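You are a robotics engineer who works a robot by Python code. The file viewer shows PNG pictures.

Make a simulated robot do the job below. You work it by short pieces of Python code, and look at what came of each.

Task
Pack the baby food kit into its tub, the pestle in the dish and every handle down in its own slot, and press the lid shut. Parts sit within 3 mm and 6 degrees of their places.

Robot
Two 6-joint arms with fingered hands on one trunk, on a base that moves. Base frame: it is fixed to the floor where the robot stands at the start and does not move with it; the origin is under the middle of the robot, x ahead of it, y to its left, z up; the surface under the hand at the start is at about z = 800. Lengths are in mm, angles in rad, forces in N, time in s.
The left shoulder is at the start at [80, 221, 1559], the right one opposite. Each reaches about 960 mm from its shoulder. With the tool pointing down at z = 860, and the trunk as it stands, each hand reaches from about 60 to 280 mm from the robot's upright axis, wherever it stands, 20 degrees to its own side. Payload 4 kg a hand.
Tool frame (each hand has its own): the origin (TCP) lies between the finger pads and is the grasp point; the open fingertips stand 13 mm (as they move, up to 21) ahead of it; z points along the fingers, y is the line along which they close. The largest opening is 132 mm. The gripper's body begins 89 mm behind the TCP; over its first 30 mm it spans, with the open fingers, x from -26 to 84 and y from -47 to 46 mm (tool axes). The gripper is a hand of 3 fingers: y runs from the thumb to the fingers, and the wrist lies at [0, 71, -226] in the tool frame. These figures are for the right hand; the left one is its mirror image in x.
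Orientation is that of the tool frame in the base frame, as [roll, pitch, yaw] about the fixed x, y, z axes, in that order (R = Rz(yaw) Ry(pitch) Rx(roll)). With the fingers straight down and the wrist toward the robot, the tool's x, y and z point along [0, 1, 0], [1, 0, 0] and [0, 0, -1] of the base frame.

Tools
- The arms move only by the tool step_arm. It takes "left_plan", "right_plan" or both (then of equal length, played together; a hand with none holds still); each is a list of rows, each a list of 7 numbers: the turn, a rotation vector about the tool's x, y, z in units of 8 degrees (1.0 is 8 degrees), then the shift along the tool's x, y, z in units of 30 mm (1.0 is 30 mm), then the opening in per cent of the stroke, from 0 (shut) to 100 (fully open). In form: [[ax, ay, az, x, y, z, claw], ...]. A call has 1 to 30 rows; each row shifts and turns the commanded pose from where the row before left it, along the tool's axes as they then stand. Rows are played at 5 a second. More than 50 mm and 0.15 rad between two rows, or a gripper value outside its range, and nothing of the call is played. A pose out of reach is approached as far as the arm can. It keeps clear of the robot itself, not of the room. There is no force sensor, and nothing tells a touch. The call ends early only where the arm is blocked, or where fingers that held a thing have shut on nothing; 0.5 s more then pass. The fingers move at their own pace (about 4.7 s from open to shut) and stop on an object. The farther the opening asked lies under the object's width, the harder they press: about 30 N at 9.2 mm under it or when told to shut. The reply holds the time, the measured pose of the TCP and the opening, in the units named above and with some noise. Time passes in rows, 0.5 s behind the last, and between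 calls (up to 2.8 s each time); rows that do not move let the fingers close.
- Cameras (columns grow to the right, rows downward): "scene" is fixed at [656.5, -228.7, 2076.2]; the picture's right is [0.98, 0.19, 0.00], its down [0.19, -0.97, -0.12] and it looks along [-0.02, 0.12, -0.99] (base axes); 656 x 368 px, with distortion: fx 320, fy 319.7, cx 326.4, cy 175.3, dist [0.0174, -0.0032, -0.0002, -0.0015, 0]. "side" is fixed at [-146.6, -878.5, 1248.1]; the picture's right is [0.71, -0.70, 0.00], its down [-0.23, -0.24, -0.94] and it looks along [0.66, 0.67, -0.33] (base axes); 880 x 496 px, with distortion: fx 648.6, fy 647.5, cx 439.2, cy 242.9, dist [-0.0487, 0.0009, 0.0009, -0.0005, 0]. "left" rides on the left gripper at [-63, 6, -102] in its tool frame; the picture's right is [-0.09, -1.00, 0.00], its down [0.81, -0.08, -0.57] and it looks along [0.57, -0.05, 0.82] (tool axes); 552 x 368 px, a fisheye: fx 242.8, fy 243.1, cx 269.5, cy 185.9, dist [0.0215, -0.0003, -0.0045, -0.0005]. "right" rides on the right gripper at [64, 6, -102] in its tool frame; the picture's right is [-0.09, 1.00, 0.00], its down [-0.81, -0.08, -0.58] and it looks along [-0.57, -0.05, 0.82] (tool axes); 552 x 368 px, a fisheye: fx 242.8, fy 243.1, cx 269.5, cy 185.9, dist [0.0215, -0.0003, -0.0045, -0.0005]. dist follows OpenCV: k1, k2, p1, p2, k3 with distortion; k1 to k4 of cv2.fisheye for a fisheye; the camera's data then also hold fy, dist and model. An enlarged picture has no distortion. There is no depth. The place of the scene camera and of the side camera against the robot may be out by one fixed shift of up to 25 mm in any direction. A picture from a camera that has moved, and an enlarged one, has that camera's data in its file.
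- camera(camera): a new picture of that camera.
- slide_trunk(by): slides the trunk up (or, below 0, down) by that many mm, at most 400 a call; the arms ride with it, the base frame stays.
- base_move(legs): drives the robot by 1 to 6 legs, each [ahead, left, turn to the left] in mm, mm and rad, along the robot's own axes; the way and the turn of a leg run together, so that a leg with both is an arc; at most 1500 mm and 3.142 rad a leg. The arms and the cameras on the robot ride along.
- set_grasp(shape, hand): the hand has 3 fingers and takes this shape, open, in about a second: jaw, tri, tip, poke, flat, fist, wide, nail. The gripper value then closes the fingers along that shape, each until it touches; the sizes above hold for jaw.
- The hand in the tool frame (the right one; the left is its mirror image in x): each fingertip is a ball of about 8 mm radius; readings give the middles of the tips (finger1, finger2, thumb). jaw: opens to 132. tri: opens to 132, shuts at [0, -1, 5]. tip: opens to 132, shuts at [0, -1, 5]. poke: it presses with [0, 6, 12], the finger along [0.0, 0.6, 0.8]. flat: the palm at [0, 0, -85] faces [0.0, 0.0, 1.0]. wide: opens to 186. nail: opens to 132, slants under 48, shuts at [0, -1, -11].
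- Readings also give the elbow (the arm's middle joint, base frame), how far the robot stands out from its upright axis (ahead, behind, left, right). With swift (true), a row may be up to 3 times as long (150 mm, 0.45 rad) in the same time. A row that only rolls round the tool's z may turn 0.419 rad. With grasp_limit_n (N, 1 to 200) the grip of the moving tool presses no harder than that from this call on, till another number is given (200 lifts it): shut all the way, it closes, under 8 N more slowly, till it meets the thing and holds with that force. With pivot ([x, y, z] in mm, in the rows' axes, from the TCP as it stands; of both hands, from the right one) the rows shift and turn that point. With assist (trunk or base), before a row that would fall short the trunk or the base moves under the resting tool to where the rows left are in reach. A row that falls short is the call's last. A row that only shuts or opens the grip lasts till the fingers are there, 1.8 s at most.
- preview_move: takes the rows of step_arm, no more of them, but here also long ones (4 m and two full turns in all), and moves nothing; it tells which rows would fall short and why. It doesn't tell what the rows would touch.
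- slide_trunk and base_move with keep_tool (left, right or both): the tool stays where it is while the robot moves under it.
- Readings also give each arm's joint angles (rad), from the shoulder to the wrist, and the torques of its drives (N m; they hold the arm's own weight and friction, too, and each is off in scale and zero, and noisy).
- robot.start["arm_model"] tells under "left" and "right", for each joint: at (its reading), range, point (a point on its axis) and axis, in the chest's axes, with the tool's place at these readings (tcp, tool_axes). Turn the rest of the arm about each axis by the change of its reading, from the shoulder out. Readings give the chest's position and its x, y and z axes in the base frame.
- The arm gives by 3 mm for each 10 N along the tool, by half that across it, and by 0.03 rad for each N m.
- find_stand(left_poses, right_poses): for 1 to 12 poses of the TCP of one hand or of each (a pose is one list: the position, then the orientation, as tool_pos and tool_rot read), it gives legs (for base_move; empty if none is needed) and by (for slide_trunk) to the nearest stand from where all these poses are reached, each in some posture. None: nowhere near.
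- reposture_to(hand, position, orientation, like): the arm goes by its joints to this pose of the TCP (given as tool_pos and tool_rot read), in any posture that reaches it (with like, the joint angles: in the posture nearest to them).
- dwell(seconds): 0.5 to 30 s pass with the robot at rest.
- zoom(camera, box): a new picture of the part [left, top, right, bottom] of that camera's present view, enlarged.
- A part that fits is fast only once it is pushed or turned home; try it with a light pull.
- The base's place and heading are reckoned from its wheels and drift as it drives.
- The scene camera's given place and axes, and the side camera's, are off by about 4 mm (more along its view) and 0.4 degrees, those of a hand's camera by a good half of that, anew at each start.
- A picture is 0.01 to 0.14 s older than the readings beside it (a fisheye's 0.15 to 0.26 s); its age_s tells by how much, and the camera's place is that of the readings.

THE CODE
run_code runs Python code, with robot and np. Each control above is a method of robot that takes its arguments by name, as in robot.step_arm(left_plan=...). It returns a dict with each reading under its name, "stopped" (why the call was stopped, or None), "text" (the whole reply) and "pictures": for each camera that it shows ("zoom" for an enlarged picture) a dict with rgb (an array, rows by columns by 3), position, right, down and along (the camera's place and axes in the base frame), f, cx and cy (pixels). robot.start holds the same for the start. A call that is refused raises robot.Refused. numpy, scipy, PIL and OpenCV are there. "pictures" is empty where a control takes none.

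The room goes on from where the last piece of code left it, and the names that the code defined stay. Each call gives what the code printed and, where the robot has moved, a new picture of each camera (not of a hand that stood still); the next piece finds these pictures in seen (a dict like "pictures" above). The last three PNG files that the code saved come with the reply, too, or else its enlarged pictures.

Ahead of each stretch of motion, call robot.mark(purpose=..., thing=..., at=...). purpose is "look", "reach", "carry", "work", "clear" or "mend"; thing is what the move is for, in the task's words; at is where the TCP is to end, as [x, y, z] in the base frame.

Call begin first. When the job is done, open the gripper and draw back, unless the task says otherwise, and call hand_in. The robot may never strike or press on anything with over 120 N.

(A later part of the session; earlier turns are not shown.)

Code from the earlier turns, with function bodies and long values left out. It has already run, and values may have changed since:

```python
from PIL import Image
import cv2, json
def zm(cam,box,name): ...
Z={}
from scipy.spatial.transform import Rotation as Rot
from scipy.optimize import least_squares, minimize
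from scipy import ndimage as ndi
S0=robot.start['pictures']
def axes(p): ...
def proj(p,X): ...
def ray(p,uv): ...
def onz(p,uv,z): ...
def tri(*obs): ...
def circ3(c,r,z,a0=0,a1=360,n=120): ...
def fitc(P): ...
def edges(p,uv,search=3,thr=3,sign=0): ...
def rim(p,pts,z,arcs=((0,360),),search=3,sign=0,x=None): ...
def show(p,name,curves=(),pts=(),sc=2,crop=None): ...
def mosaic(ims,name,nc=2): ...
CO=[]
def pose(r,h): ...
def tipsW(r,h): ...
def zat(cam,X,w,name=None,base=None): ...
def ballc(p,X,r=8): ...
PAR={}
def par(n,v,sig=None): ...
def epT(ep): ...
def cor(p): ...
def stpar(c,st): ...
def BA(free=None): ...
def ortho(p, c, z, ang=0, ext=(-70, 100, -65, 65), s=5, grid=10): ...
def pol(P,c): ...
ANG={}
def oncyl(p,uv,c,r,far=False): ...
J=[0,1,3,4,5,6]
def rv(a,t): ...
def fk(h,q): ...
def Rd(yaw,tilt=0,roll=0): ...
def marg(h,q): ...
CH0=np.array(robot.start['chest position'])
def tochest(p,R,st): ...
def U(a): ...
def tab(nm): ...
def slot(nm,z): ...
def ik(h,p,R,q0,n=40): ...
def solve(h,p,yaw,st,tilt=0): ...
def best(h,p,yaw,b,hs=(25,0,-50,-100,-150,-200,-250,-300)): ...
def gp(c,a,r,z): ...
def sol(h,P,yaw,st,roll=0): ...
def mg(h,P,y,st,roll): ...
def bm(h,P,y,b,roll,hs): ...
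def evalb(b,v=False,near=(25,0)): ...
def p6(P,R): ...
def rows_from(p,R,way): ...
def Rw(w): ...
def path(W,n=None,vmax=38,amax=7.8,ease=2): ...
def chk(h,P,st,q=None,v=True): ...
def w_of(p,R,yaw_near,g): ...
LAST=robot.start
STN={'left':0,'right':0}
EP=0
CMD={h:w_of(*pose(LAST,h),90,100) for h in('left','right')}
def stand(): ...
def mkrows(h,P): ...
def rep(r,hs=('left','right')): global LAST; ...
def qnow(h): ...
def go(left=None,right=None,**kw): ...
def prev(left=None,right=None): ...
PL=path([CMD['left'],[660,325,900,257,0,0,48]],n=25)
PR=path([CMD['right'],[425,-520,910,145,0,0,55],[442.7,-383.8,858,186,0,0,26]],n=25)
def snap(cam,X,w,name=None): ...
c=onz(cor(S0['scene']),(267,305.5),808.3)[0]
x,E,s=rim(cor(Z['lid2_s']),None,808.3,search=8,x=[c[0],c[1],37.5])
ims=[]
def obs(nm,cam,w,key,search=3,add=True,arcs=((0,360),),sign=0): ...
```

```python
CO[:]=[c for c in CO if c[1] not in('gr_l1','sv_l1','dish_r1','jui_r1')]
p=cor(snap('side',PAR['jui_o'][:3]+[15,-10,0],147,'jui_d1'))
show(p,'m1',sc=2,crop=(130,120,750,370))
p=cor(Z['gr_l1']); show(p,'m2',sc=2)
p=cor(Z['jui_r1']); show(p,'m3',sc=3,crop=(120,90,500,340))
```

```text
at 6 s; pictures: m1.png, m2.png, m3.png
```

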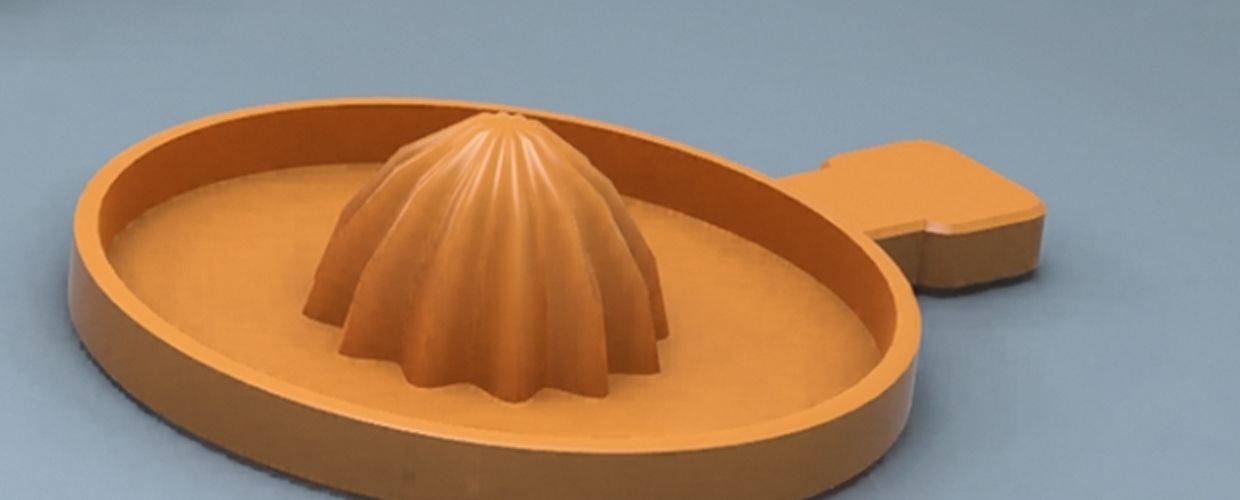

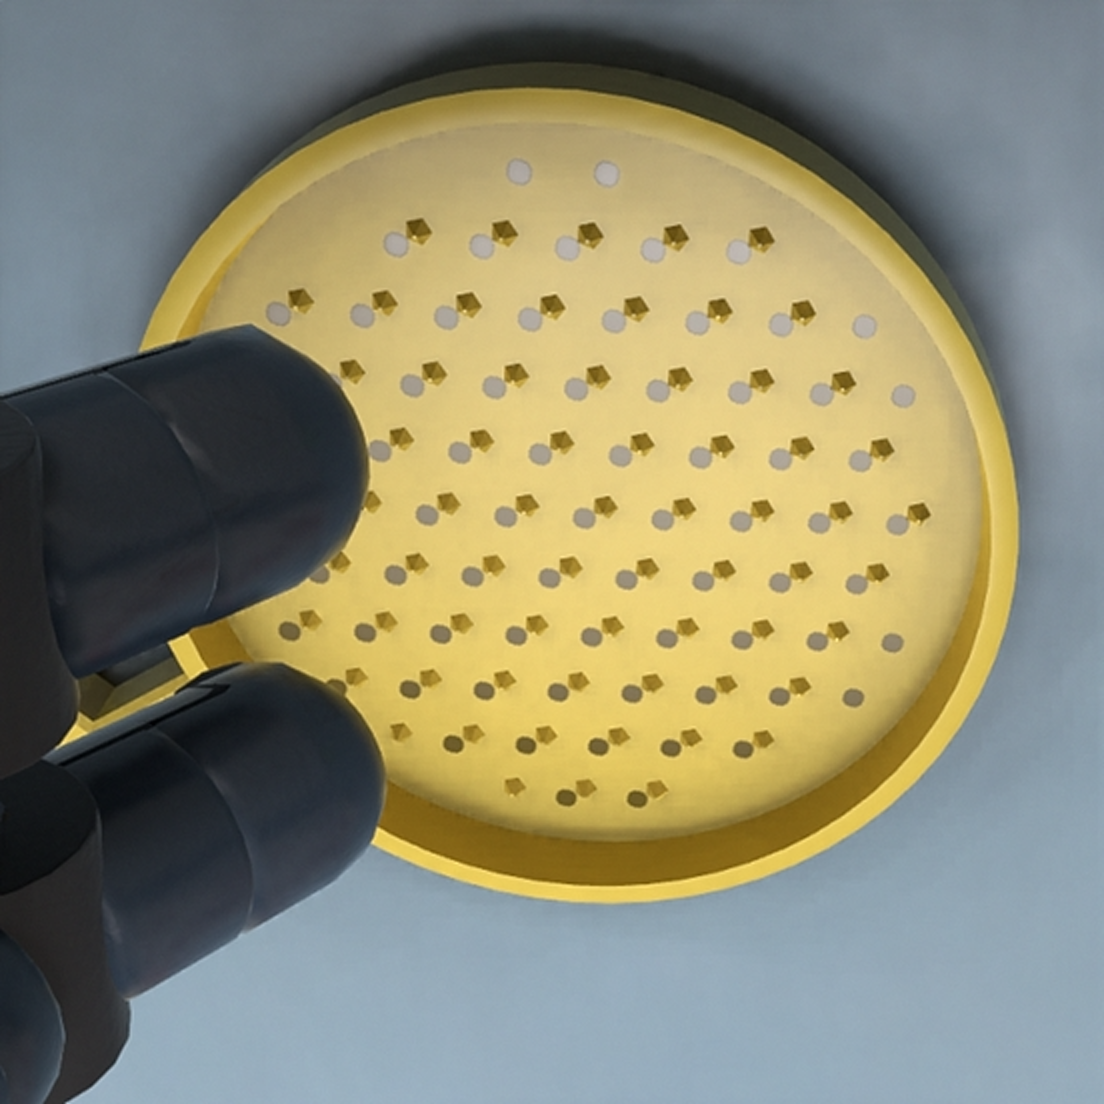

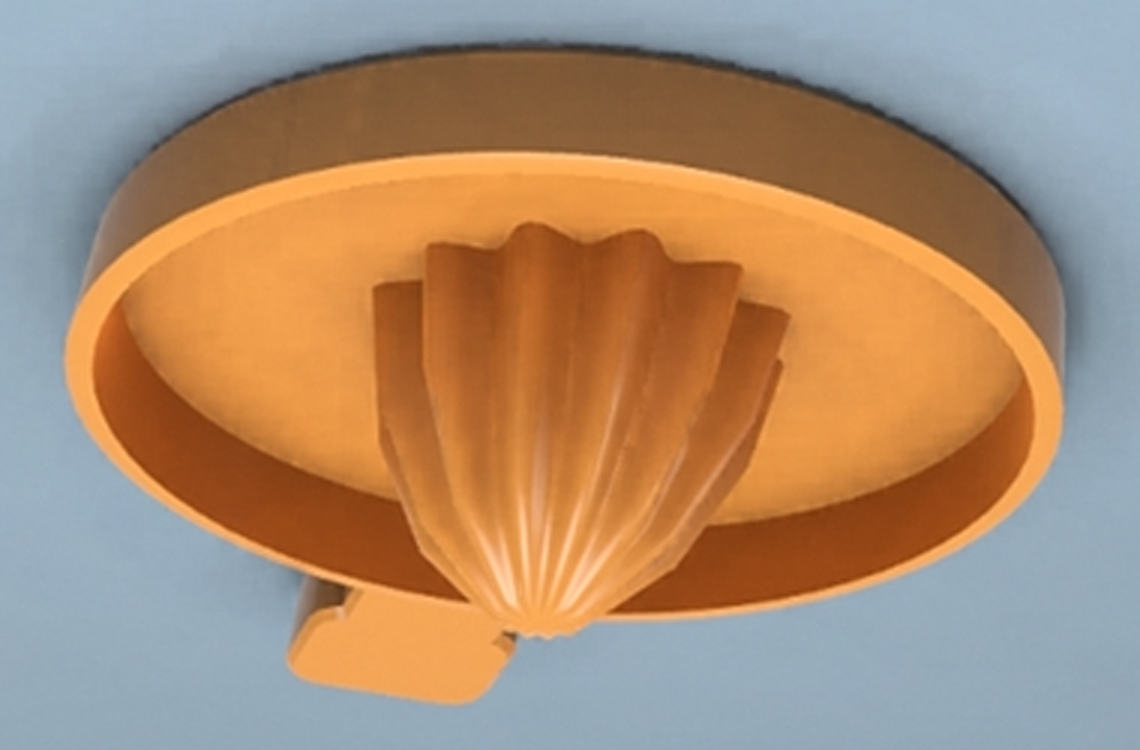

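```python
NOM={}
for h in('left','right'):
    L_=[]
    for rr,pp in((robot.start,S0[h]),(LAST,seen[h])):
        p_,R_=pose(rr,h); L_.append((R_.T@(pp['position']-p_),axes(pp)@R_)); print(h,L_[-1][0],np.round(L_[-1][1].ravel()*1000,1))
    M=sum(l[1] for l in L_)/2; u,_,vt=np.linalg.svd(M); NOM[h]=(sum(l[0] for l in L_)/2,u@vt)
HC={h:PAR[h].copy() for h in NOM}
def toolcam(p,d=None):
    o,A=NOM[p['cam']]; d=HC[p['cam']] if d is None else d
    q=dict(p); o=o+d[:3]@A; A=Rot.from_rotvec(d[3:6]/1000).as_matrix()@A
    q.update(position=o,right=A[0],down=A[1],along=A[2]); return q
def worldcam(p,w,d=None):
    q=toolcam(p,d); R=Rw(w); A=axes(q)@R.T; q.update(position=R@q['position']+np.array(w[:3]),right=A[0],down=A[1],along=A[2]); return q
def smooth(p):
    if 'sm' not in p: p['sm']=cv2.GaussianBlur(p['rgb'].astype(np.float32),(0,0),0.7)
    return p['sm']
def nrm(uv):
    t=np.gradient(uv,axis=0); t/=np.linalg.norm(t,axis=1)[:,None]+1e-9; return np.c_[t[:,1],-t[:,0]]
def samp(im,P): return cv2.remap(im,P[...,0].astype(np.float32),P[...,1].astype(np.float32),cv2.INTER_LINEAR,borderMode=cv2.BORDER_REPLICATE)
def findE(p,uv,n,search,thr=5):
    im=smooth(p); H,W=im.shape[:2]; s=np.arange(-search-1,search+1.01,0.25); t=np.c_[-n[:,1],n[:,0]]
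    prof=sum(samp(im,uv[:,None]+s[None,:,None]*n[:,None]+k*t[:,None]) for k in(-1.5,0,1.5))/3
    g=np.linalg.norm(prof[:,4:]-prof[:,:-4],axis=2); g=ndi.gaussian_filter1d(g,1.5,axis=1,mode='nearest'); ss=s[2:-2]
    pk=np.zeros_like(g); pk[:,1:-1]=(g[:,1:-1]>=g[:,2:])&(g[:,1:-1]>g[:,:-2])&(g[:,1:-1]>thr)
    sc=pk*np.minimum(g,30)*np.exp(-0.5*(ss/search)**2); i=np.clip(sc.argmax(1),1,len(ss)-2); k=np.arange(len(i))
    a,b,c=g[k,i-1],g[k,i],g[k,i+1]; off=ss[i]+0.25*np.clip(0.5*(a-c)/(a-2*b+c-1e-9),-1,1)
    ok=(sc.max(1)>0)&(uv[:,0]>3)&(uv[:,0]<W-4)&(uv[:,1]>3)&(uv[:,1]<H-4)
    if 'mask' in p: ok&=samp(p['mask'],uv[:,None])[:,0]<0.5
    return uv+n*off[:,None],ok
def icp(fn,x0,sig,searches=(6,4,3,2,2),xp=None,spx=1.5,thr=5):
    x=np.array(x0,float); xp=x.copy() if xp is None else np.array(xp,float); sig=np.array(sig,float)
    for sr in searches:
        D_=[]
        for p,cs in fn(x):
            uvs=[proj(p,c) for c in cs]; n=np.vstack([nrm(u) for u in uvs]); E,ok=findE(p,np.vstack(uvs),n,sr,thr); D_.append((E,n,ok))
        def res(z):
            x=xp+z*sig
            return np.concatenate([(((proj(p,np.vstack(cs))-E)*n).sum(1))[ok]/spx for (p,cs),(E,n,ok) in zip(fn(x),D_)])
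        fs=max(0.35,sr/5)/spx*1.5
        def rob(z):
            e=res(z); return np.r_[np.sign(e)*fs*np.sqrt(np.log1p((e/fs)**2)),z]
        r=least_squares(rob,(x-xp)/sig,max_nfev=15,diff_step=None); x=xp+r.x*sig
    e=res(r.x)*spx; sd=np.sqrt(np.diag(np.linalg.inv(r.jac.T@r.jac)))*sig
    return x,sd,dict(n=len(e),tot=sum(len(d[2]) for d in D_),inl=int((np.abs(e)<0.8).sum()),med=round(float(np.median(np.abs(e))),2)),D_
def score(fn,x,blur=2.0):
    S=0
    for p,cs in fn(x):
        key='g%.1f'%blur; im=p['cache'].get(key)
        if im is None: im=p['cache'][key]=cv2.GaussianBlur(p['rgb'].astype(np.float32),(0,0),blur)
        uvs=[proj(p,c) for c in cs]; n=np.vstack([nrm(u) for u in uvs]); uv=np.vstack(uvs); t=np.c_[-n[:,1],n[:,0]]
        v=samp(im,np.stack([uv+blur*n,uv-blur*n,uv+blur*t,uv-blur*t],1))
        g=np.linalg.norm(v[:,0]-v[:,1],axis=1)-2*np.linalg.norm(v[:,2]-v[:,3],axis=1)
        S+=np.tanh(np.clip(g,0,None)/30).sum()
    return S
def coarse(fn,x0,rng=8,step=0.7,idx=(0,1),blur=2.0):
    g=np.arange(-rng,rng+.01,step); best=(-1,None)
    for a in g:
        for b in g:
            x=np.array(x0,float); x[idx[0]]+=a; x[idx[1]]+=b; s=score(fn,x,blur)
            if s>best[0]: best=(s,x)
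    return best[1]
def view(fn,x,name='m1',nc=2,sc=1,D_=None):
    mosaic([show(p,None,cs,pts=[] if D_ is None else [np.zeros((1,2)),D_[i][0][D_[i][2]]],sc=sc) for i,(p,cs) in enumerate(fn(x))],name,nc)
def hsnap(h,Xtool,w):
    b=dict(S0[h]); b['cam']=h; p=zat(h,Xtool,w,None,toolcam(b)); p['cache']={}; smooth(p); return p
def fsnap(cam,X,w=None):
    p=snap(cam,X,w or (104 if cam=='scene' else 147)); p['cache']={}; smooth(p); return cor(p)
for k,p in Z.items(): p['cache']={}; smooth(p)
def tiparc(p,X,r,u,half=75):
    # silhouette arc of the ball that faces direction u
    d=np.array(X)-p['position']; L=np.linalg.norm(d); d/=L; a=np.array(u,float); a-=d*(a@d); a/=np.linalg.norm(a); b=np.cross(d,a)
    t=np.radians(np.linspace(-half,half,30)); rr=r*np.sqrt(1-r*r/L/L)
    return X-d*r*r/L+rr*(np.outer(np.cos(t),a)+np.outer(np.sin(t),b))
TIPOBS={'left':[],'right':[]}
def clean(t):
    t=np.array(t,float); s=np.sign(t[0,0]); t[:,0]=[12*s,-12*s,0]; return t
for h in NOM:
    t=clean(LAST[h+'_fingertips']); t[:2,1]=t[:2,1].mean(); t[:,2]=[5.1,5.1,4.3]
    TIPOBS[h]+=[(hsnap(h,t[:2].mean(0),100),t[:2],[0,-.6,.8],0),(hsnap(h,t[2],100),t[2:],[0,.6,.8],1)]
    t=clean(robot.start[h+'_fingertips']); t[:,1]=[74.2,74.2,-75]; t[:,2]=[5.1,5.1,4.3]
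    TIPOBS[h]+=[(Z[h+'f'],t[:2],[0,-.3,.8],0),(Z[h+'t'],t[2:],[0,.3,.8],1)]
    def fn(x,h=h):
        return [(q,[tiparc(q,X,x[6+k],u,65) for X in Xs]) for p,Xs,u,k in TIPOBS[h] for q in [toolcam(p,x)]]
    x,sd,info,D_=icp(fn,np.r_[HC[h],8,8.8],[2,2,3,4,4,4,.3,.3],(14,10,6,4,4),xp=[0]*6+[8,8.8],spx=6,thr=3)
    print(h,x,sd,info,'was',HC[h]); view(fn,x,'m_'+h,D_=D_); HC[h+'_fit']=x
```

```text
left [ -61.      5.42 -101.44] [ -92.6 -995.7    0.8  815.2  -76.2 -574.2  571.8  -52.5  818.7]
left [ -64.48    6.49 -102.61] [ -91.3 -995.8   -1.5  815.9  -73.9 -573.5  571.   -53.6  819.2]
right [  62.59    5.54 -102.9 ] [ -94.1  995.6    2.6 -814.7  -75.5 -574.9 -572.2  -56.2  818.2]
right [  63.9     7.12 -100.5 ] [ -94.1  995.6    1.6 -815.3  -76.1 -574.1 -571.4  -55.3  818.8]
left [ 0.15 -0.5   3.51 -0.22  1.35  2.72  7.99  8.68] [0.51 0.5  0.5  3.84 3.39 2.33 0.21 0.22] {'n': 169, 'tot': 180, 'inl': 61, 'med': 1.12} was [-1.11 -0.39  2.46 -6.18 -2.69  5.22]
right [ 2.13  1.81 -1.57  1.08 -1.86 -0.38  7.86  8.62] [0.51 0.5  0.42 3.83 3.22 2.33 0.21 0.21] {'n': 171, 'tot': 180, 'inl': 69, 'med': 1.1} was [ 3.17  0.01 -0.09  3.06  0.57 -2.64]
at 6 s; pictures: m_left.png, m_right.png
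```

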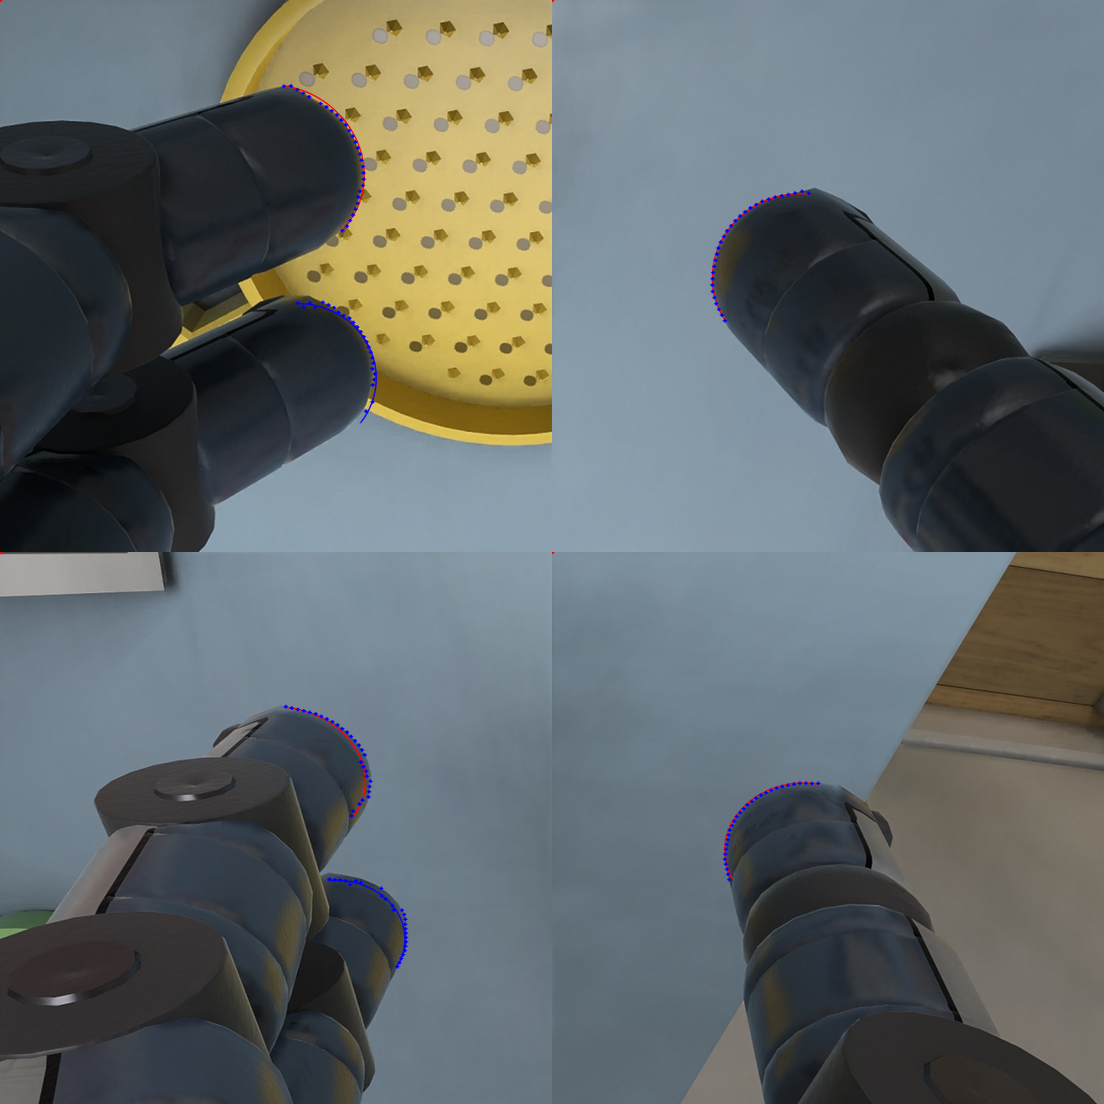

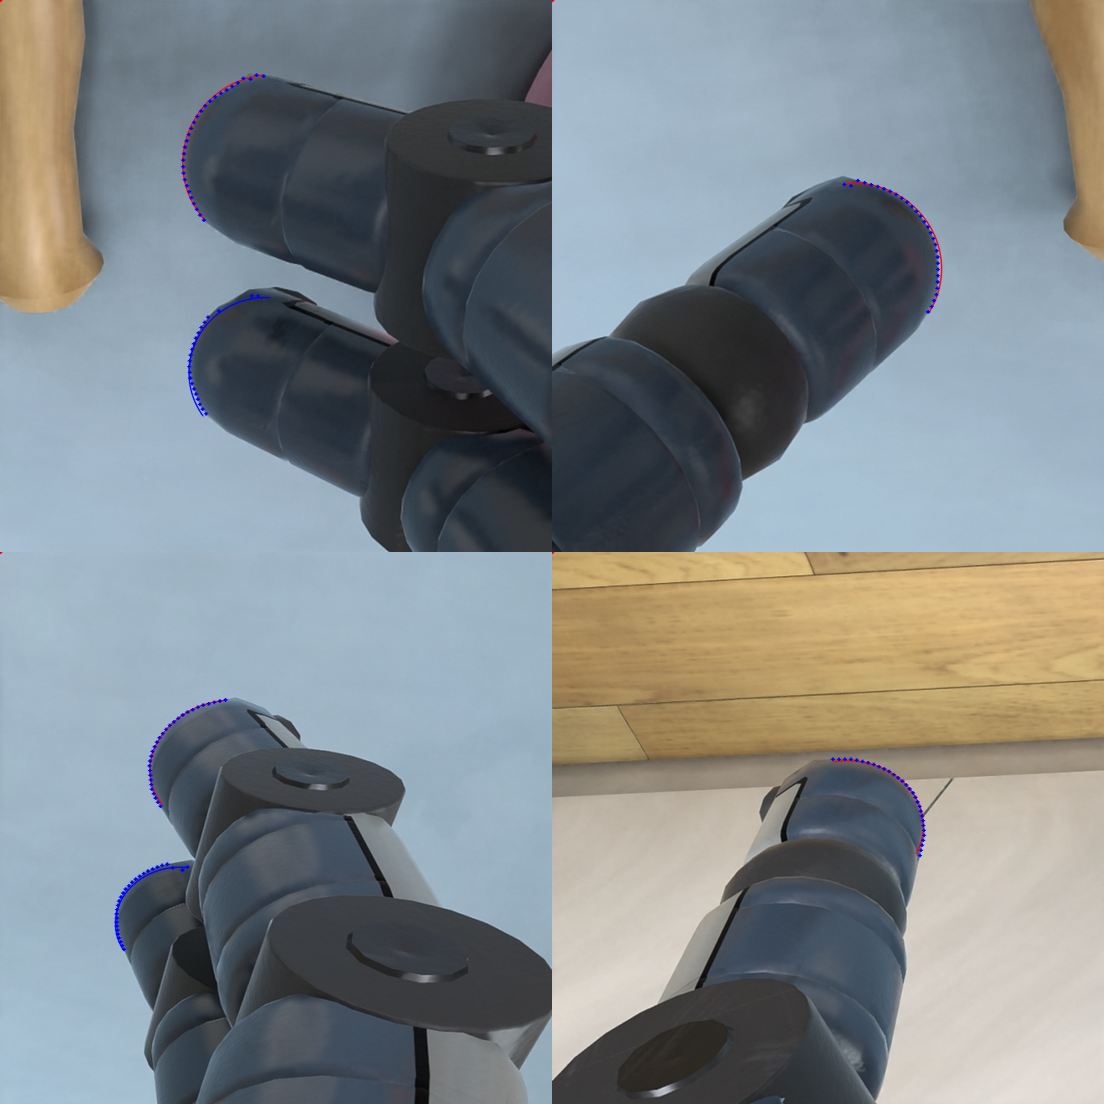

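```python
NOM['left']=(np.array([-63.,6,-102]),NOM['left'][1]); NOM['right']=(np.array([64.,6,-102]),NOM['right'][1])
def wcam(p,yaw_near=None):
    h=p['cam']; o,A=NOM[h]; R=axes(p).T@A; return w_of(p['position']-R@o,R,CMD[h][3] if yaw_near is None else yaw_near,0)[:6]
def line(a,b,n): return np.linspace(a,b,n)
def handle(R,neck,z):
    L=[line([R+1.5,s*neck/2,z],[62.5,s*neck/2,z],max(5,int((62-R)/1.2))) for s in(1,-1)]
    a=np.radians(np.linspace(0,90,6)); P=[]
    for s in(1,-1):
        P.append(np.vstack([np.c_[69-5*np.cos(a[3:]),s*(8+5*np.sin(a[3:]))],line([70.5,s*13],[79.5,s*13],7),np.c_[81+5*np.sin(a),s*(8+5*np.cos(a))],line([86,s*6.5],[86,s*0.7],5)]))
    return L+[np.c_[q,np.full(len(q),z)] for q in P]
O=(0,0); Z0=800.8
def tray(R,neck): return [circ3(O,R,11,15,345,110),circ3(O,R-3,12,0,357,110)]+handle(R,neck,11.1)
MOD=dict(sv=tray(44,12),gr=tray(49,16),jui=tray(54,20),dish=[circ3(O,39.1,28,10,350,100),circ3(O,36.1,28,0,357,100)]+handle(39,8,27.2),
         lid=[circ3(O,62.7,7.5,0,357,120),circ3(O,37.5,7.5,0,357,100)])
def tubmod():
    L=[]; sl=[(0,14),(50,22),(100,10),(150,18),(360,14)]; z=84.1
    for (a,w),(b,w2) in zip(sl[:-1],sl[1:]):
        for R in(60,55.5):
            a0=a+np.degrees(np.arcsin((w/2+1)/R)); a1=b-np.degrees(np.arcsin((w2/2+1)/R)); L.append(circ3(O,R,z,a0,a1,int((a1-a0)/2.5)))
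        for s in(1,-1):
            L.append(line([np.sqrt(55.5**2-w*w/4)+.5,s*w/2,z],[np.sqrt(60**2-w*w/4)-.5,s*w/2,z],7)@Rot.from_euler('z',a,degrees=True).as_matrix().T)
    return L
MOD['tub']=tubmod()
def Ro(o): return Rot.from_euler('ZYX',o[3:6],degrees=True).as_matrix()
def put(nm,o): R=Ro(o); return [c@R.T+o[:3] for c in MOD[nm]]
OBJ={k:np.r_[PAR[k+'_o'][:2],Z0,ANG[k+'_o'],0,0] for k in('sv','gr','jui','dish')}
OBJ['tub']=np.r_[PAR['tub_o'][:2],Z0,102.85,0,0]; OBJ['lid']=np.r_[PAR['lid2'][:2],Z0,0,0,0]
for h in NOM:
    def fn(x,h=h): return [(q,[tiparc(q,X,x[6+k],u,65) for X in Xs]) for p,Xs,u,k in TIPOBS[h] for q in [toolcam(p,x)]]
    x,sd,info,D_=icp(fn,HC[h+'_fit'],[2,2,3,4,4,4,.3,.3],(14,10,6,4,4),xp=[0]*6+[8,8.8],spx=6,thr=3); HC[h]=x[:6]; print(h,x,info)
ims=[]
for nm,k in(('gr','gr_l'),('tub','mat_l'),('gr','gr_l1'),('sv','sv_l1'),('dish','dish_r1'),('jui','jui_r1')):
    p=worldcam(Z[k],wcam(Z[k])); fn=lambda x:[(p,put(nm,x))]
    x=coarse(fn,OBJ[nm],5,.7); x,sd,info,D_=icp(fn,x,[5,5,3,1,.2,.2],xp=OBJ[nm]); print(nm,k,x-OBJ[nm],sd,info,wcam(Z[k]))
    ims.append(show(p,None,put(nm,x),sc=1))
mosaic(ims,'m1',3)
```

```text
left [ 0.17 -0.29  3.64 -0.12  1.34  2.72  7.99  8.68] {'n': 169, 'tot': 180, 'inl': 62, 'med': 1.12}
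right [ 2.49  2.2  -0.93  1.3  -2.06 -0.42  7.87  8.62] {'n': 172, 'tot': 180, 'inl': 72, 'med': 1.07}
gr gr_l [-0.4   2.02  0.14 -0.27  0.05 -0.07] [0.06 0.17 0.27 0.15 0.15 0.16] {'n': 268, 'tot': 282, 'inl': 252, 'med': 0.3} [599.49 221.35 942.07  90.05   0.15   0.08]
tub mat_l [-1.82  1.97 -1.79 -0.31 -0.03 -0.03] [0.43 0.32 0.45 0.17 0.19 0.18] {'n': 135, 'tot': 283, 'inl': 135, 'med': 0.13} [599.49 221.35 942.07  90.05   0.15   0.08]
gr gr_l1 [ 0.38  3.08  0.68 -0.42  0.    0.04] [0.06 0.09 0.2  0.18 0.15 0.16] {'n': 185, 'tot': 282, 'inl': 161, 'med': 0.32} [658.94 327.99 901.47 256.66   0.31   0.21]
sv sv_l1 [-0.86  1.85  0.6   0.28  0.01 -0.01] [0.3  0.07 0.31 0.12 0.15 0.15] {'n': 266, 'tot': 292, 'inl': 248, 'med': 0.3} [658.94 327.99 901.47 256.66   0.31   0.21]
dish dish_r1 [-1.38  1.23  1.54 -0.11  0.09 -0.  ] [0.14 0.4  0.42 0.24 0.15 0.16] {'n': 132, 'tot': 280, 'inl': 117, 'med': 0.16} [ 441.93 -382.23  859.07  186.05    0.03    0.  ]
jui jui_r1 [-2.76  1.82  0.55 -1.07  0.24 -0.09] [0.5  0.11 0.22 0.15 0.09 0.09] {'n': 249, 'tot': 274, 'inl': 186, 'med': 0.55} [ 441.93 -382.23  859.07  186.05    0.03    0.  ]
at 6 s; pictures: m1.png
```

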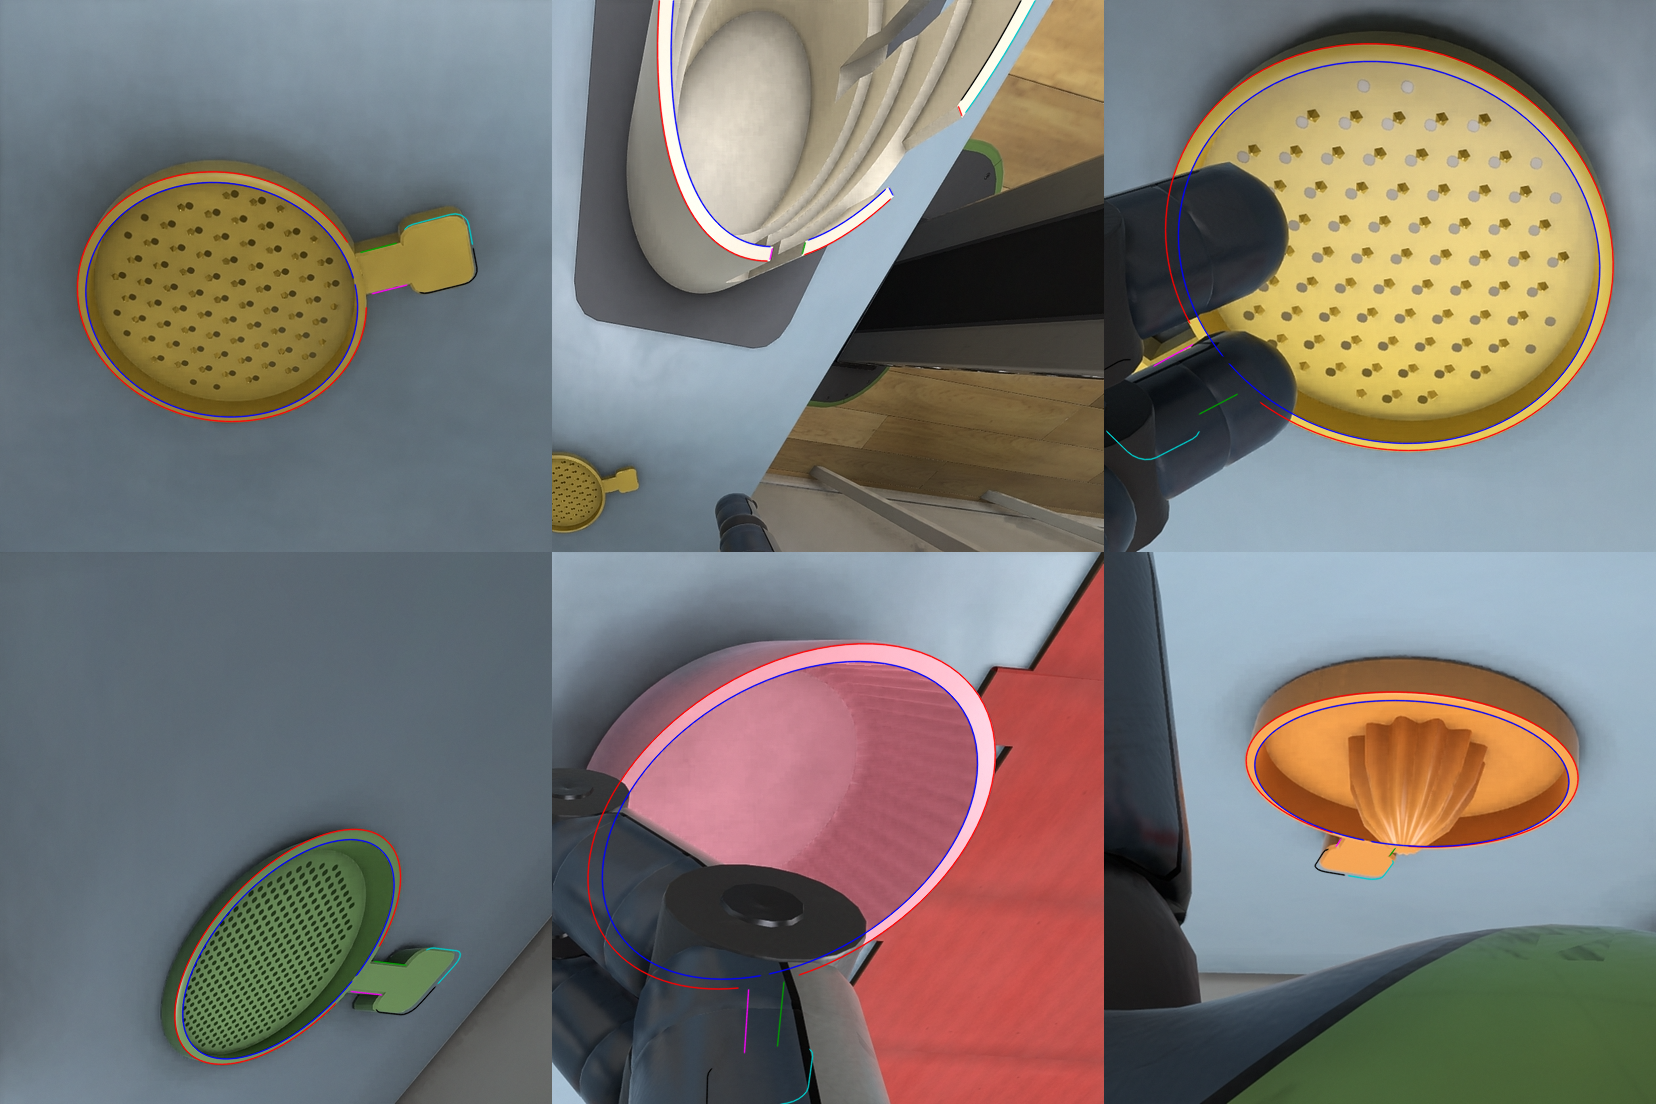

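```python
OBJ['lid0']=np.r_[PAR['lid_o'][:2],Z0,0,0,0]; MOD['lid0']=MOD['lid']
VIEWS=[('tub','tub_s'),('tub','tub_d'),('dish','dish_s'),('dish','dish_d'),('jui','jui_s'),('jui','jui_d1'),('sv','sv_s'),('sv','sv_d'),('gr','gr_o_s1'),('gr','sv_d'),('lid0','lid_s'),('lid0','lid_d'),('lid','lid2_s'),('lid','lid2_d1'),
('gr','gr_l'),('tub','mat_l'),('gr','gr_l1'),('sv','sv_l1'),('dish','dish_r1'),('jui','jui_r1'),('lid0','lid_r')]
for nm,h,X,w,k in(('lid','right',OBJ['lid'][:3]+[0,0,8],120,'lid_r1'),('tub','left',OBJ['tub'][:3]+[0,0,70],100,'tub_l1')):
    p=snap(h,X,w,k); p['cache']={}; smooth(p)
VIEWS+=[('lid','lid_r1')]
EDG=[]
for nm,k in VIEWS:
    hand=Z[k]['cam'] in NOM
    p=worldcam(Z[k],wcam(Z[k])) if hand else cor(Z[k]); fn=lambda x:[(p,put(nm,x))]
    x=coarse(fn,OBJ[nm],4,.7) if hand else OBJ[nm]
    x,sd,info,D_=icp(fn,x,[5,5,3,1,.3,.3],(4,3,2,2) if hand else (2,1.5,1.5),xp=OBJ[nm]); E,n,ok=D_[0]
    e=((proj(p,np.vstack(put(nm,x)))-E)*n).sum(1); ok=ok&(np.abs(e)<1.0)
    EDG.append((nm,k,np.vstack(MOD[nm])[ok],E[ok],n[ok],wcam(Z[k]) if hand else None)); print(k,(x-OBJ[nm])[:4],info)
TE={}
for h in NOM:
    def fn(x,h=h): return [(q,[tiparc(q,X,x[6+k],u,65) for X in Xs]) for p,Xs,u,k in TIPOBS[h] for q in [toolcam(p,x)]]
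    x,sd,info,D_=icp(fn,np.r_[HC[h],7.9,8.65],[2,2,3,4,4,4,.3,.3],(6,4),xp=[0]*6+[8,8.8],spx=6,thr=3); TE[h]=(fn,D_)
names=['sv','gr','jui','dish','tub','lid','lid0']; stn=[('left',0),('left',1),('right',0),('right',1)]
def unpack(x):
    PAR['shift']=x[:3];PAR['scene']=x[3:9];PAR['side']=x[9:15];HC['left']=x[15:21];HC['right']=x[21:27]
    for i,n in enumerate(names): OBJ[n]=np.r_[x[27+4*i:31+4*i],0,0]
    return {s:x[55+6*i:61+6*i] for i,s in enumerate(stn)}
def F(x,v=False):
    S=unpack(x); out=[x[:3]/15,x[3:9]/[4,4,7,7,7,7],x[9:15]/[4,4,7,7,7,7],x[15:21]/[2,2,3,4,4,4],x[21:27]/[2,2,3,4,4,4]]+[s/[.3,.3,.3,.06,.06,.06] for s in S.values()]
    out.append([(OBJ['sv'][2]-OBJ['gr'][2])/.05,(OBJ['jui'][2]-OBJ['gr'][2])/.05,(OBJ['lid'][2]-OBJ['lid0'][2])/.05,OBJ['lid'][3],OBJ['lid0'][3]])
    for nm,k,M,E,n,w in EDG:
        p=cor(Z[k]) if w is None else worldcam(Z[k],w+S[Z[k]['cam'],Z[k]['st']])
        e=((proj(p,M@Ro(OBJ[nm]).T+OBJ[nm][:3])-E)*n).sum(1); out.append(e/1.5)
        if v: print(k,np.sqrt((e**2).mean()).round(2),end='; ')
    for h in NOM:
        fn,D_=TE[h]
        for (p,cs),(E,n,ok) in zip(fn(np.r_[HC[h],7.95,8.65]),D_): out.append((((proj(p,np.vstack(cs))-E)*n).sum(1))[ok]/8)
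    return np.concatenate(out)
x0=np.r_[PAR['shift'],PAR['scene'],PAR['side'],HC['left'],HC['right'],np.concatenate([OBJ[n][:4] for n in names]),np.zeros(24)]
r=least_squares(F,x0,max_nfev=20); F(r.x,True); S=unpack(r.x); sd=np.sqrt(np.diag(np.linalg.pinv(r.jac.T@r.jac)))
print(); print(PAR['shift'],PAR['scene'],PAR['side']); print(HC['left'],sd[15:21],'\n',HC['right'],sd[21:27]); print(S)
for n in names: print(n,OBJ[n])
```

```text
tub_s [-0.12  0.23 -1.31 -0.12] {'n': 283, 'tot': 283, 'inl': 282, 'med': 0.11}
tub_d [ 0.64  0.6  -0.21 -0.14] {'n': 283, 'tot': 283, 'inl': 283, 'med': 0.15}
dish_s [ 0.16 -0.01  1.31  0.36] {'n': 255, 'tot': 280, 'inl': 233, 'med': 0.13}
dish_d [-0.89 -0.94  0.68 -0.47] {'n': 279, 'tot': 280, 'inl': 276, 'med': 0.16}
jui_s [-0.33  0.85  4.75 -0.17] {'n': 259, 'tot': 274, 'inl': 240, 'med': 0.22}
jui_d1 [-4.57 -2.76  2.47 -0.22] {'n': 225, 'tot': 274, 'inl': 163, 'med': 0.29}
sv_s [-0.47 -1.26  3.25 -0.14] {'n': 282, 'tot': 292, 'inl': 265, 'med': 0.19}
sv_d [-1.59 -2.32  1.44 -0.8 ] {'n': 263, 'tot': 292, 'inl': 222, 'med': 0.23}
gr_o_s1 [ 0.6  -1.19  3.48 -0.19] {'n': 282, 'tot': 282, 'inl': 277, 'med': 0.2}
sv_d [-0.09 -0.46 -0.09  0.52] {'n': 174, 'tot': 282, 'inl': 140, 'med': 0.18}
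lid_s [-0.04 -0.02 -0.14  0.  ] {'n': 220, 'tot': 220, 'inl': 220, 'med': 0.06}
lid_d [ 0.82  0.35 -0.59  0.  ] {'n': 159, 'tot': 220, 'inl': 151, 'med': 0.12}
lid2_s [0.01 0.03 0.22 0.  ] {'n': 220, 'tot': 220, 'inl': 220, 'med': 0.07}
lid2_d1 [ 0.75  0.2  -0.44  0.  ] {'n': 184, 'tot': 220, 'inl': 174, 'med': 0.11}
gr_l [-0.39  2.07  0.07 -0.29] {'n': 270, 'tot': 282, 'inl': 252, 'med': 0.32}
mat_l [-1.78  2.03 -1.77 -0.32] {'n': 135, 'tot': 283, 'inl': 135, 'med': 0.13}
gr_l1 [ 0.38  3.07  0.7  -0.43] {'n': 184, 'tot': 282, 'inl': 171, 'med': 0.33}
sv_l1 [-0.86  1.85  0.59  0.29] {'n': 267, 'tot': 292, 'inl': 245, 'med': 0.29}
dish_r1 [-1.43  1.12  1.64 -0.12] {'n': 131, 'tot': 280, 'inl': 118, 'med': 0.15}
jui_r1 [-2.88  1.84  0.63 -1.05] {'n': 250, 'tot': 274, 'inl': 173, 'med': 0.4}
lid_r [-0.79 -0.55  1.82 -0.01] {'n': 142, 'tot': 220, 'inl': 141, 'med': 0.09}
lid_r1 [-1.24  2.38  1.33 -0.  ] {'n': 147, 'tot': 220, 'inl': 125, 'med': 0.2}
tub_s 0.31; tub_d 0.27; dish_s 0.47; dish_d 0.34; jui_s 0.65; jui_d1 0.79; sv_s 0.42; sv_d 0.69; gr_o_s1 0.44; sv_d 0.61; lid_s 0.12; lid_d 0.51; lid2_s 0.2; lid2_d1 0.41; gr_l 0.39; mat_l 0.3; gr_l1 0.54; sv_l1 0.62; dish_r1 0.3; jui_r1 0.79; lid_r 0.29; lid_r1 0.57; 
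[-1.44  6.77  8.15] [ 3.48  1.28 -0.62 -0.54  1.19 -1.69] [-3.44  0.12 -5.96  0.98  1.18  0.03]
[-0.15  0.53  3.73 -5.4  -0.81  4.26] [0.18 0.18 0.2  1.18 1.   0.95] 
 [ 2.6   2.03 -0.86  1.16 -1.3   0.47] [0.18 0.17 0.23 1.01 1.12 0.9 ]
{('left', 0): array([ 0.31, -0.15,  0.94,  0.05, -0.07,  0.04]), ('left', 1): array([-0.66, -1.47, -0.21,  0.  ,  0.05, -0.06]), ('right', 0): array([ 0.07,  1.61, -0.63,  0.07,  0.11,  0.05]), ('right', 1): array([ 0.29,  0.  , -0.11, -0.04, -0.1 , -0.03])}
sv [849.92 371.59 800.96 347.     0.     0.  ]
gr [622.87 298.78 800.88 201.74   0.     0.  ]
jui [ 721.68 -439.1   800.89  337.56    0.      0.  ]
dish [ 446.05 -281.65  801.75   17.51    0.      0.  ]
tub [533.05  60.04 801.43 102.66   0.     0.  ]
lid [ 501.8  -607.57  801.65   -2.3     0.      0.  ]
lid0 [ 481.89 -557.08  801.67    0.37    0.      0.  ]
at 6 s; pictures: 062_zoom.png, 064_zoom.png
```

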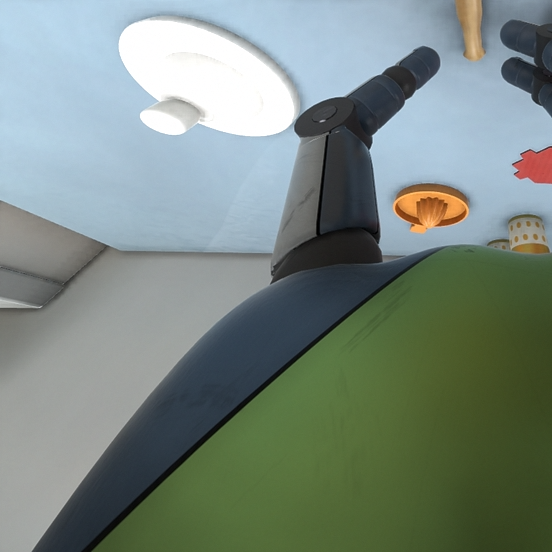

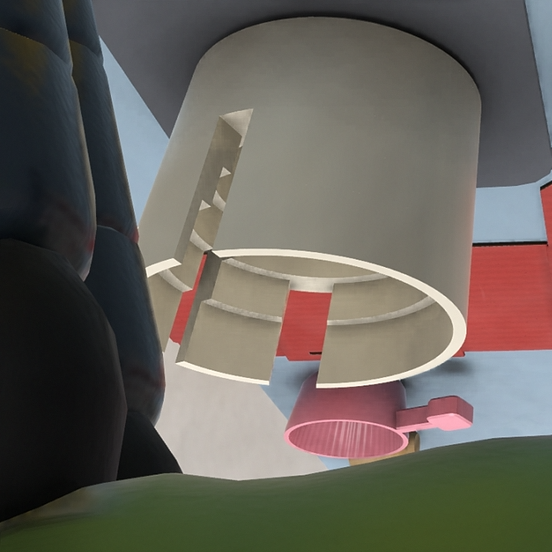

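```python
for h in('left','right'):
    q=qnow(h)
    for s in np.linspace(0,1,6):
        q,ok=ik(h,*tochest(CMD[h][:3],Rw(CMD[h]),[215*s,-185*s,0,0]),q); print(h,ok,q,np.round(marg(h,q),2))
robot.mark(purpose='reach',thing='pestle',at=[442.7,-383.8,858])
r=robot.base_move(legs=[[215,-185,0]],keep_tool='both'); rep(r); STN['left']+=1; STN['right']+=1
```

```text
left True [ 0.23  0.46  0.89  0.43 -0.75  2.45] [0.55 7.  ]
left True [ 0.32  0.34  1.06  0.47 -0.84  2.38] [0.62 7.  ]
left True [ 0.43  0.26  1.19  0.51 -0.93  2.28] [0.72 7.  ]
left True [ 0.54  0.19  1.27  0.56 -1.    2.18] [0.83 7.  ]
left True [ 0.67  0.15  1.33  0.6  -1.08  2.06] [0.92 6.  ]
left True [ 0.8   0.13  1.35  0.64 -1.17  1.95] [0.84 6.  ]
right True [ 0.25 -0.    1.39 -0.7  -1.2  -1.73] [0.81 6.  ]
right True [ 0.18 -0.14  1.53 -0.71 -1.25 -1.67] [0.75 6.  ]
right True [ 0.07 -0.26  1.64 -0.71 -1.31 -1.58] [0.69 6.  ]
right True [-0.08 -0.37  1.72 -0.71 -1.39 -1.45] [0.62 6.  ]
right True [-0.3  -0.46  1.78 -0.69 -1.5  -1.27] [0.51 6.  ]
right True [-0.59 -0.51  1.81 -0.61 -1.65 -1.03] [0.36 6.  ]
t 12.6 stopped None base [211.1, -183.0, -0.008] chest [214.2, -182.7, 1558.0]
left meas [658.5  326.5  901.4  256.81   0.11   0.15  63.  ] err [-1.5   1.5   1.4  -0.19  0.11  0.15] 
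   tips [[-11.9, 38.9, 4.7], [11.7, 38.3, 4.7], [-0.2, -40.7, 4.4]] q [0.808, 0.129, 0.0, 1.368, 0.646, -1.176, 1.95] 
   tq [-0.27, 12.03, -0.71, 6.87, 0.36, 0.21, 0.25]
right meas [ 438.2  -382.2   860.1   185.76    0.06    0.26   32.7 ] err [-4.5   1.6   2.1  -0.24  0.06  0.26] 
   tips [[12.2, 25.4, 5.3], [-11.3, 24.7, 5.2], [0.2, -25.4, 4.3]] q [-0.597, -0.52, 0.0, 1.819, -0.607, -1.658, -1.019] 
   tq [-0.09, -0.53, 2.38, 5.42, -0.24, 0.01, 0.19]
at 13 s; pictures: scene, right, side
```

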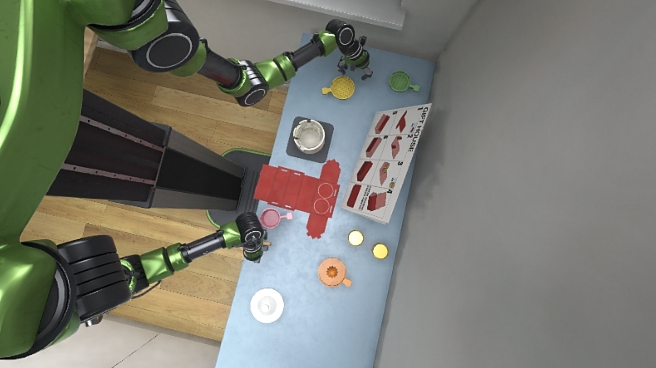

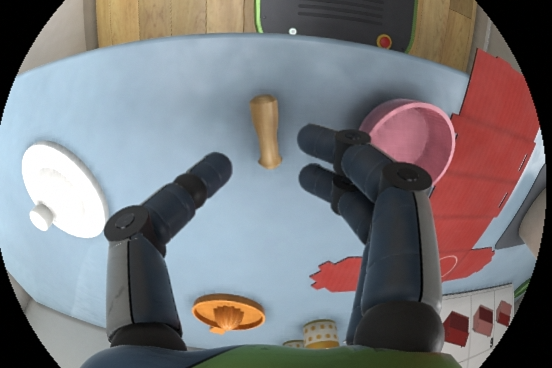

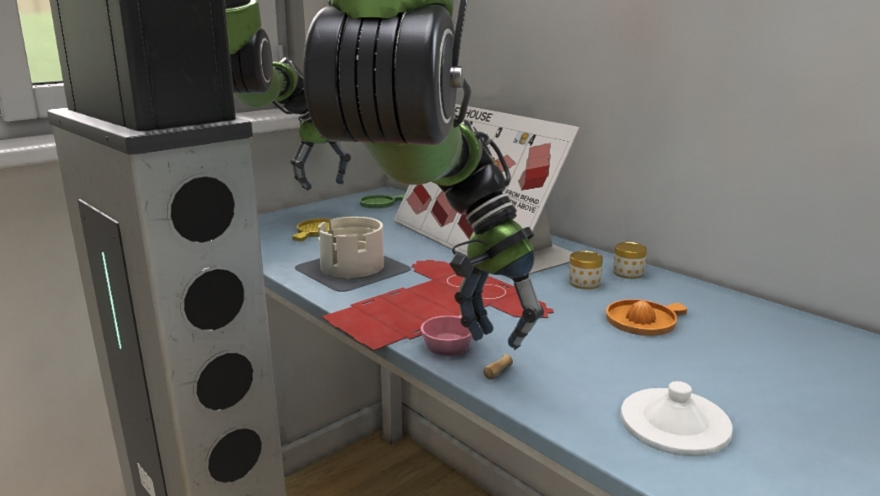

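```python
RAD=dict(sv=(60,[15,0,11]),gr=(62,[15,0,11]),jui=(64,[12,0,11]),dish=(52,[15,0,28]),tub=(60,[0,0,84]),lid=(63,[0,0,8]))
def totool(w,X): return (np.array(X)-np.array(w[:3]))@Rw(w)
def objsnap(h,w,nm,o=None):
    o=OBJ[nm] if o is None else o
    b=dict(S0[h]); b['cam']=h; b=toolcam(b); P=totool(w,np.vstack(put(nm,o))); uv=proj(b,P)
    lo=np.maximum(uv.min(0)+3,0); hi=np.minimum(uv.max(0)-3,[551,367]); c=(lo+hi)/2; s=np.maximum((hi-lo)/2,25)
    box=[int(max(0,c[0]-s[0])),int(max(0,c[1]-s[1])),int(min(552,c[0]+s[0])),int(min(368,c[1]+s[1]))]
    p=robot.zoom(camera=h,box=box)['pictures']['zoom']; p.update(cam=h,cache={}); smooth(p); return p
def locate(h,nms,w0=None,rng=5,sig=(4,4,2,.5,.25,.25),name='m1',extra=()):
    w0=CMD[h][:6].copy() if w0 is None else np.array(w0,float)
    ps=[(nm,objsnap(h,w0,nm)) for nm in nms]+list(extra); wr=wcam(ps[0][1]); w0[4:6]=wr[4:6]
    fn=lambda w:[(worldcam(p,w),put(nm,OBJ[nm])) for nm,p in ps]
    w=coarse(fn,w0,rng,.7,blur=3.); w=coarse(fn,w,2.1,.7,idx=(2,0)); w=coarse(fn,w,2.1,.7,idx=(2,1))
    w,sd,info,D_=icp(fn,w,sig,xp=w0)
    print(h,'true',w,'sd',sd,info,'\n   true-cmd',w-CMD[h][:6],'true-reported',w-wr)
    if name: view(fn,w,name,nc=min(3,len(ps)))
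    return w,ps
w,ps=locate('right',['dish','jui','lid'])
pp=hsnap('right',totool(w,[442,-383,810]),90); pc=worldcam(pp,w)
pd=fsnap('side',[442,-383,810])
Image.fromarray(ortho(pc,[442,-382.3],810,6,(-40,40,-25,25),12,5)).save('m2.png')
show(pd,'m3',sc=3,crop=(300,130,580,350))
```

```text
right true [ 440.25 -382.46  859.78  185.69   -0.12    0.05] sd [0.03 0.1  0.06 0.01 0.01 0.02] {'n': 463, 'tot': 774, 'inl': 324, 'med': 0.32} 
   true-cmd [-2.45  1.34  1.78 -0.31 -0.12  0.05] true-reported [ 2.24  0.29 -1.3  -0.16 -0.05 -0.02]
at 13 s; pictures: m1.png, m2.png, m3.png
```

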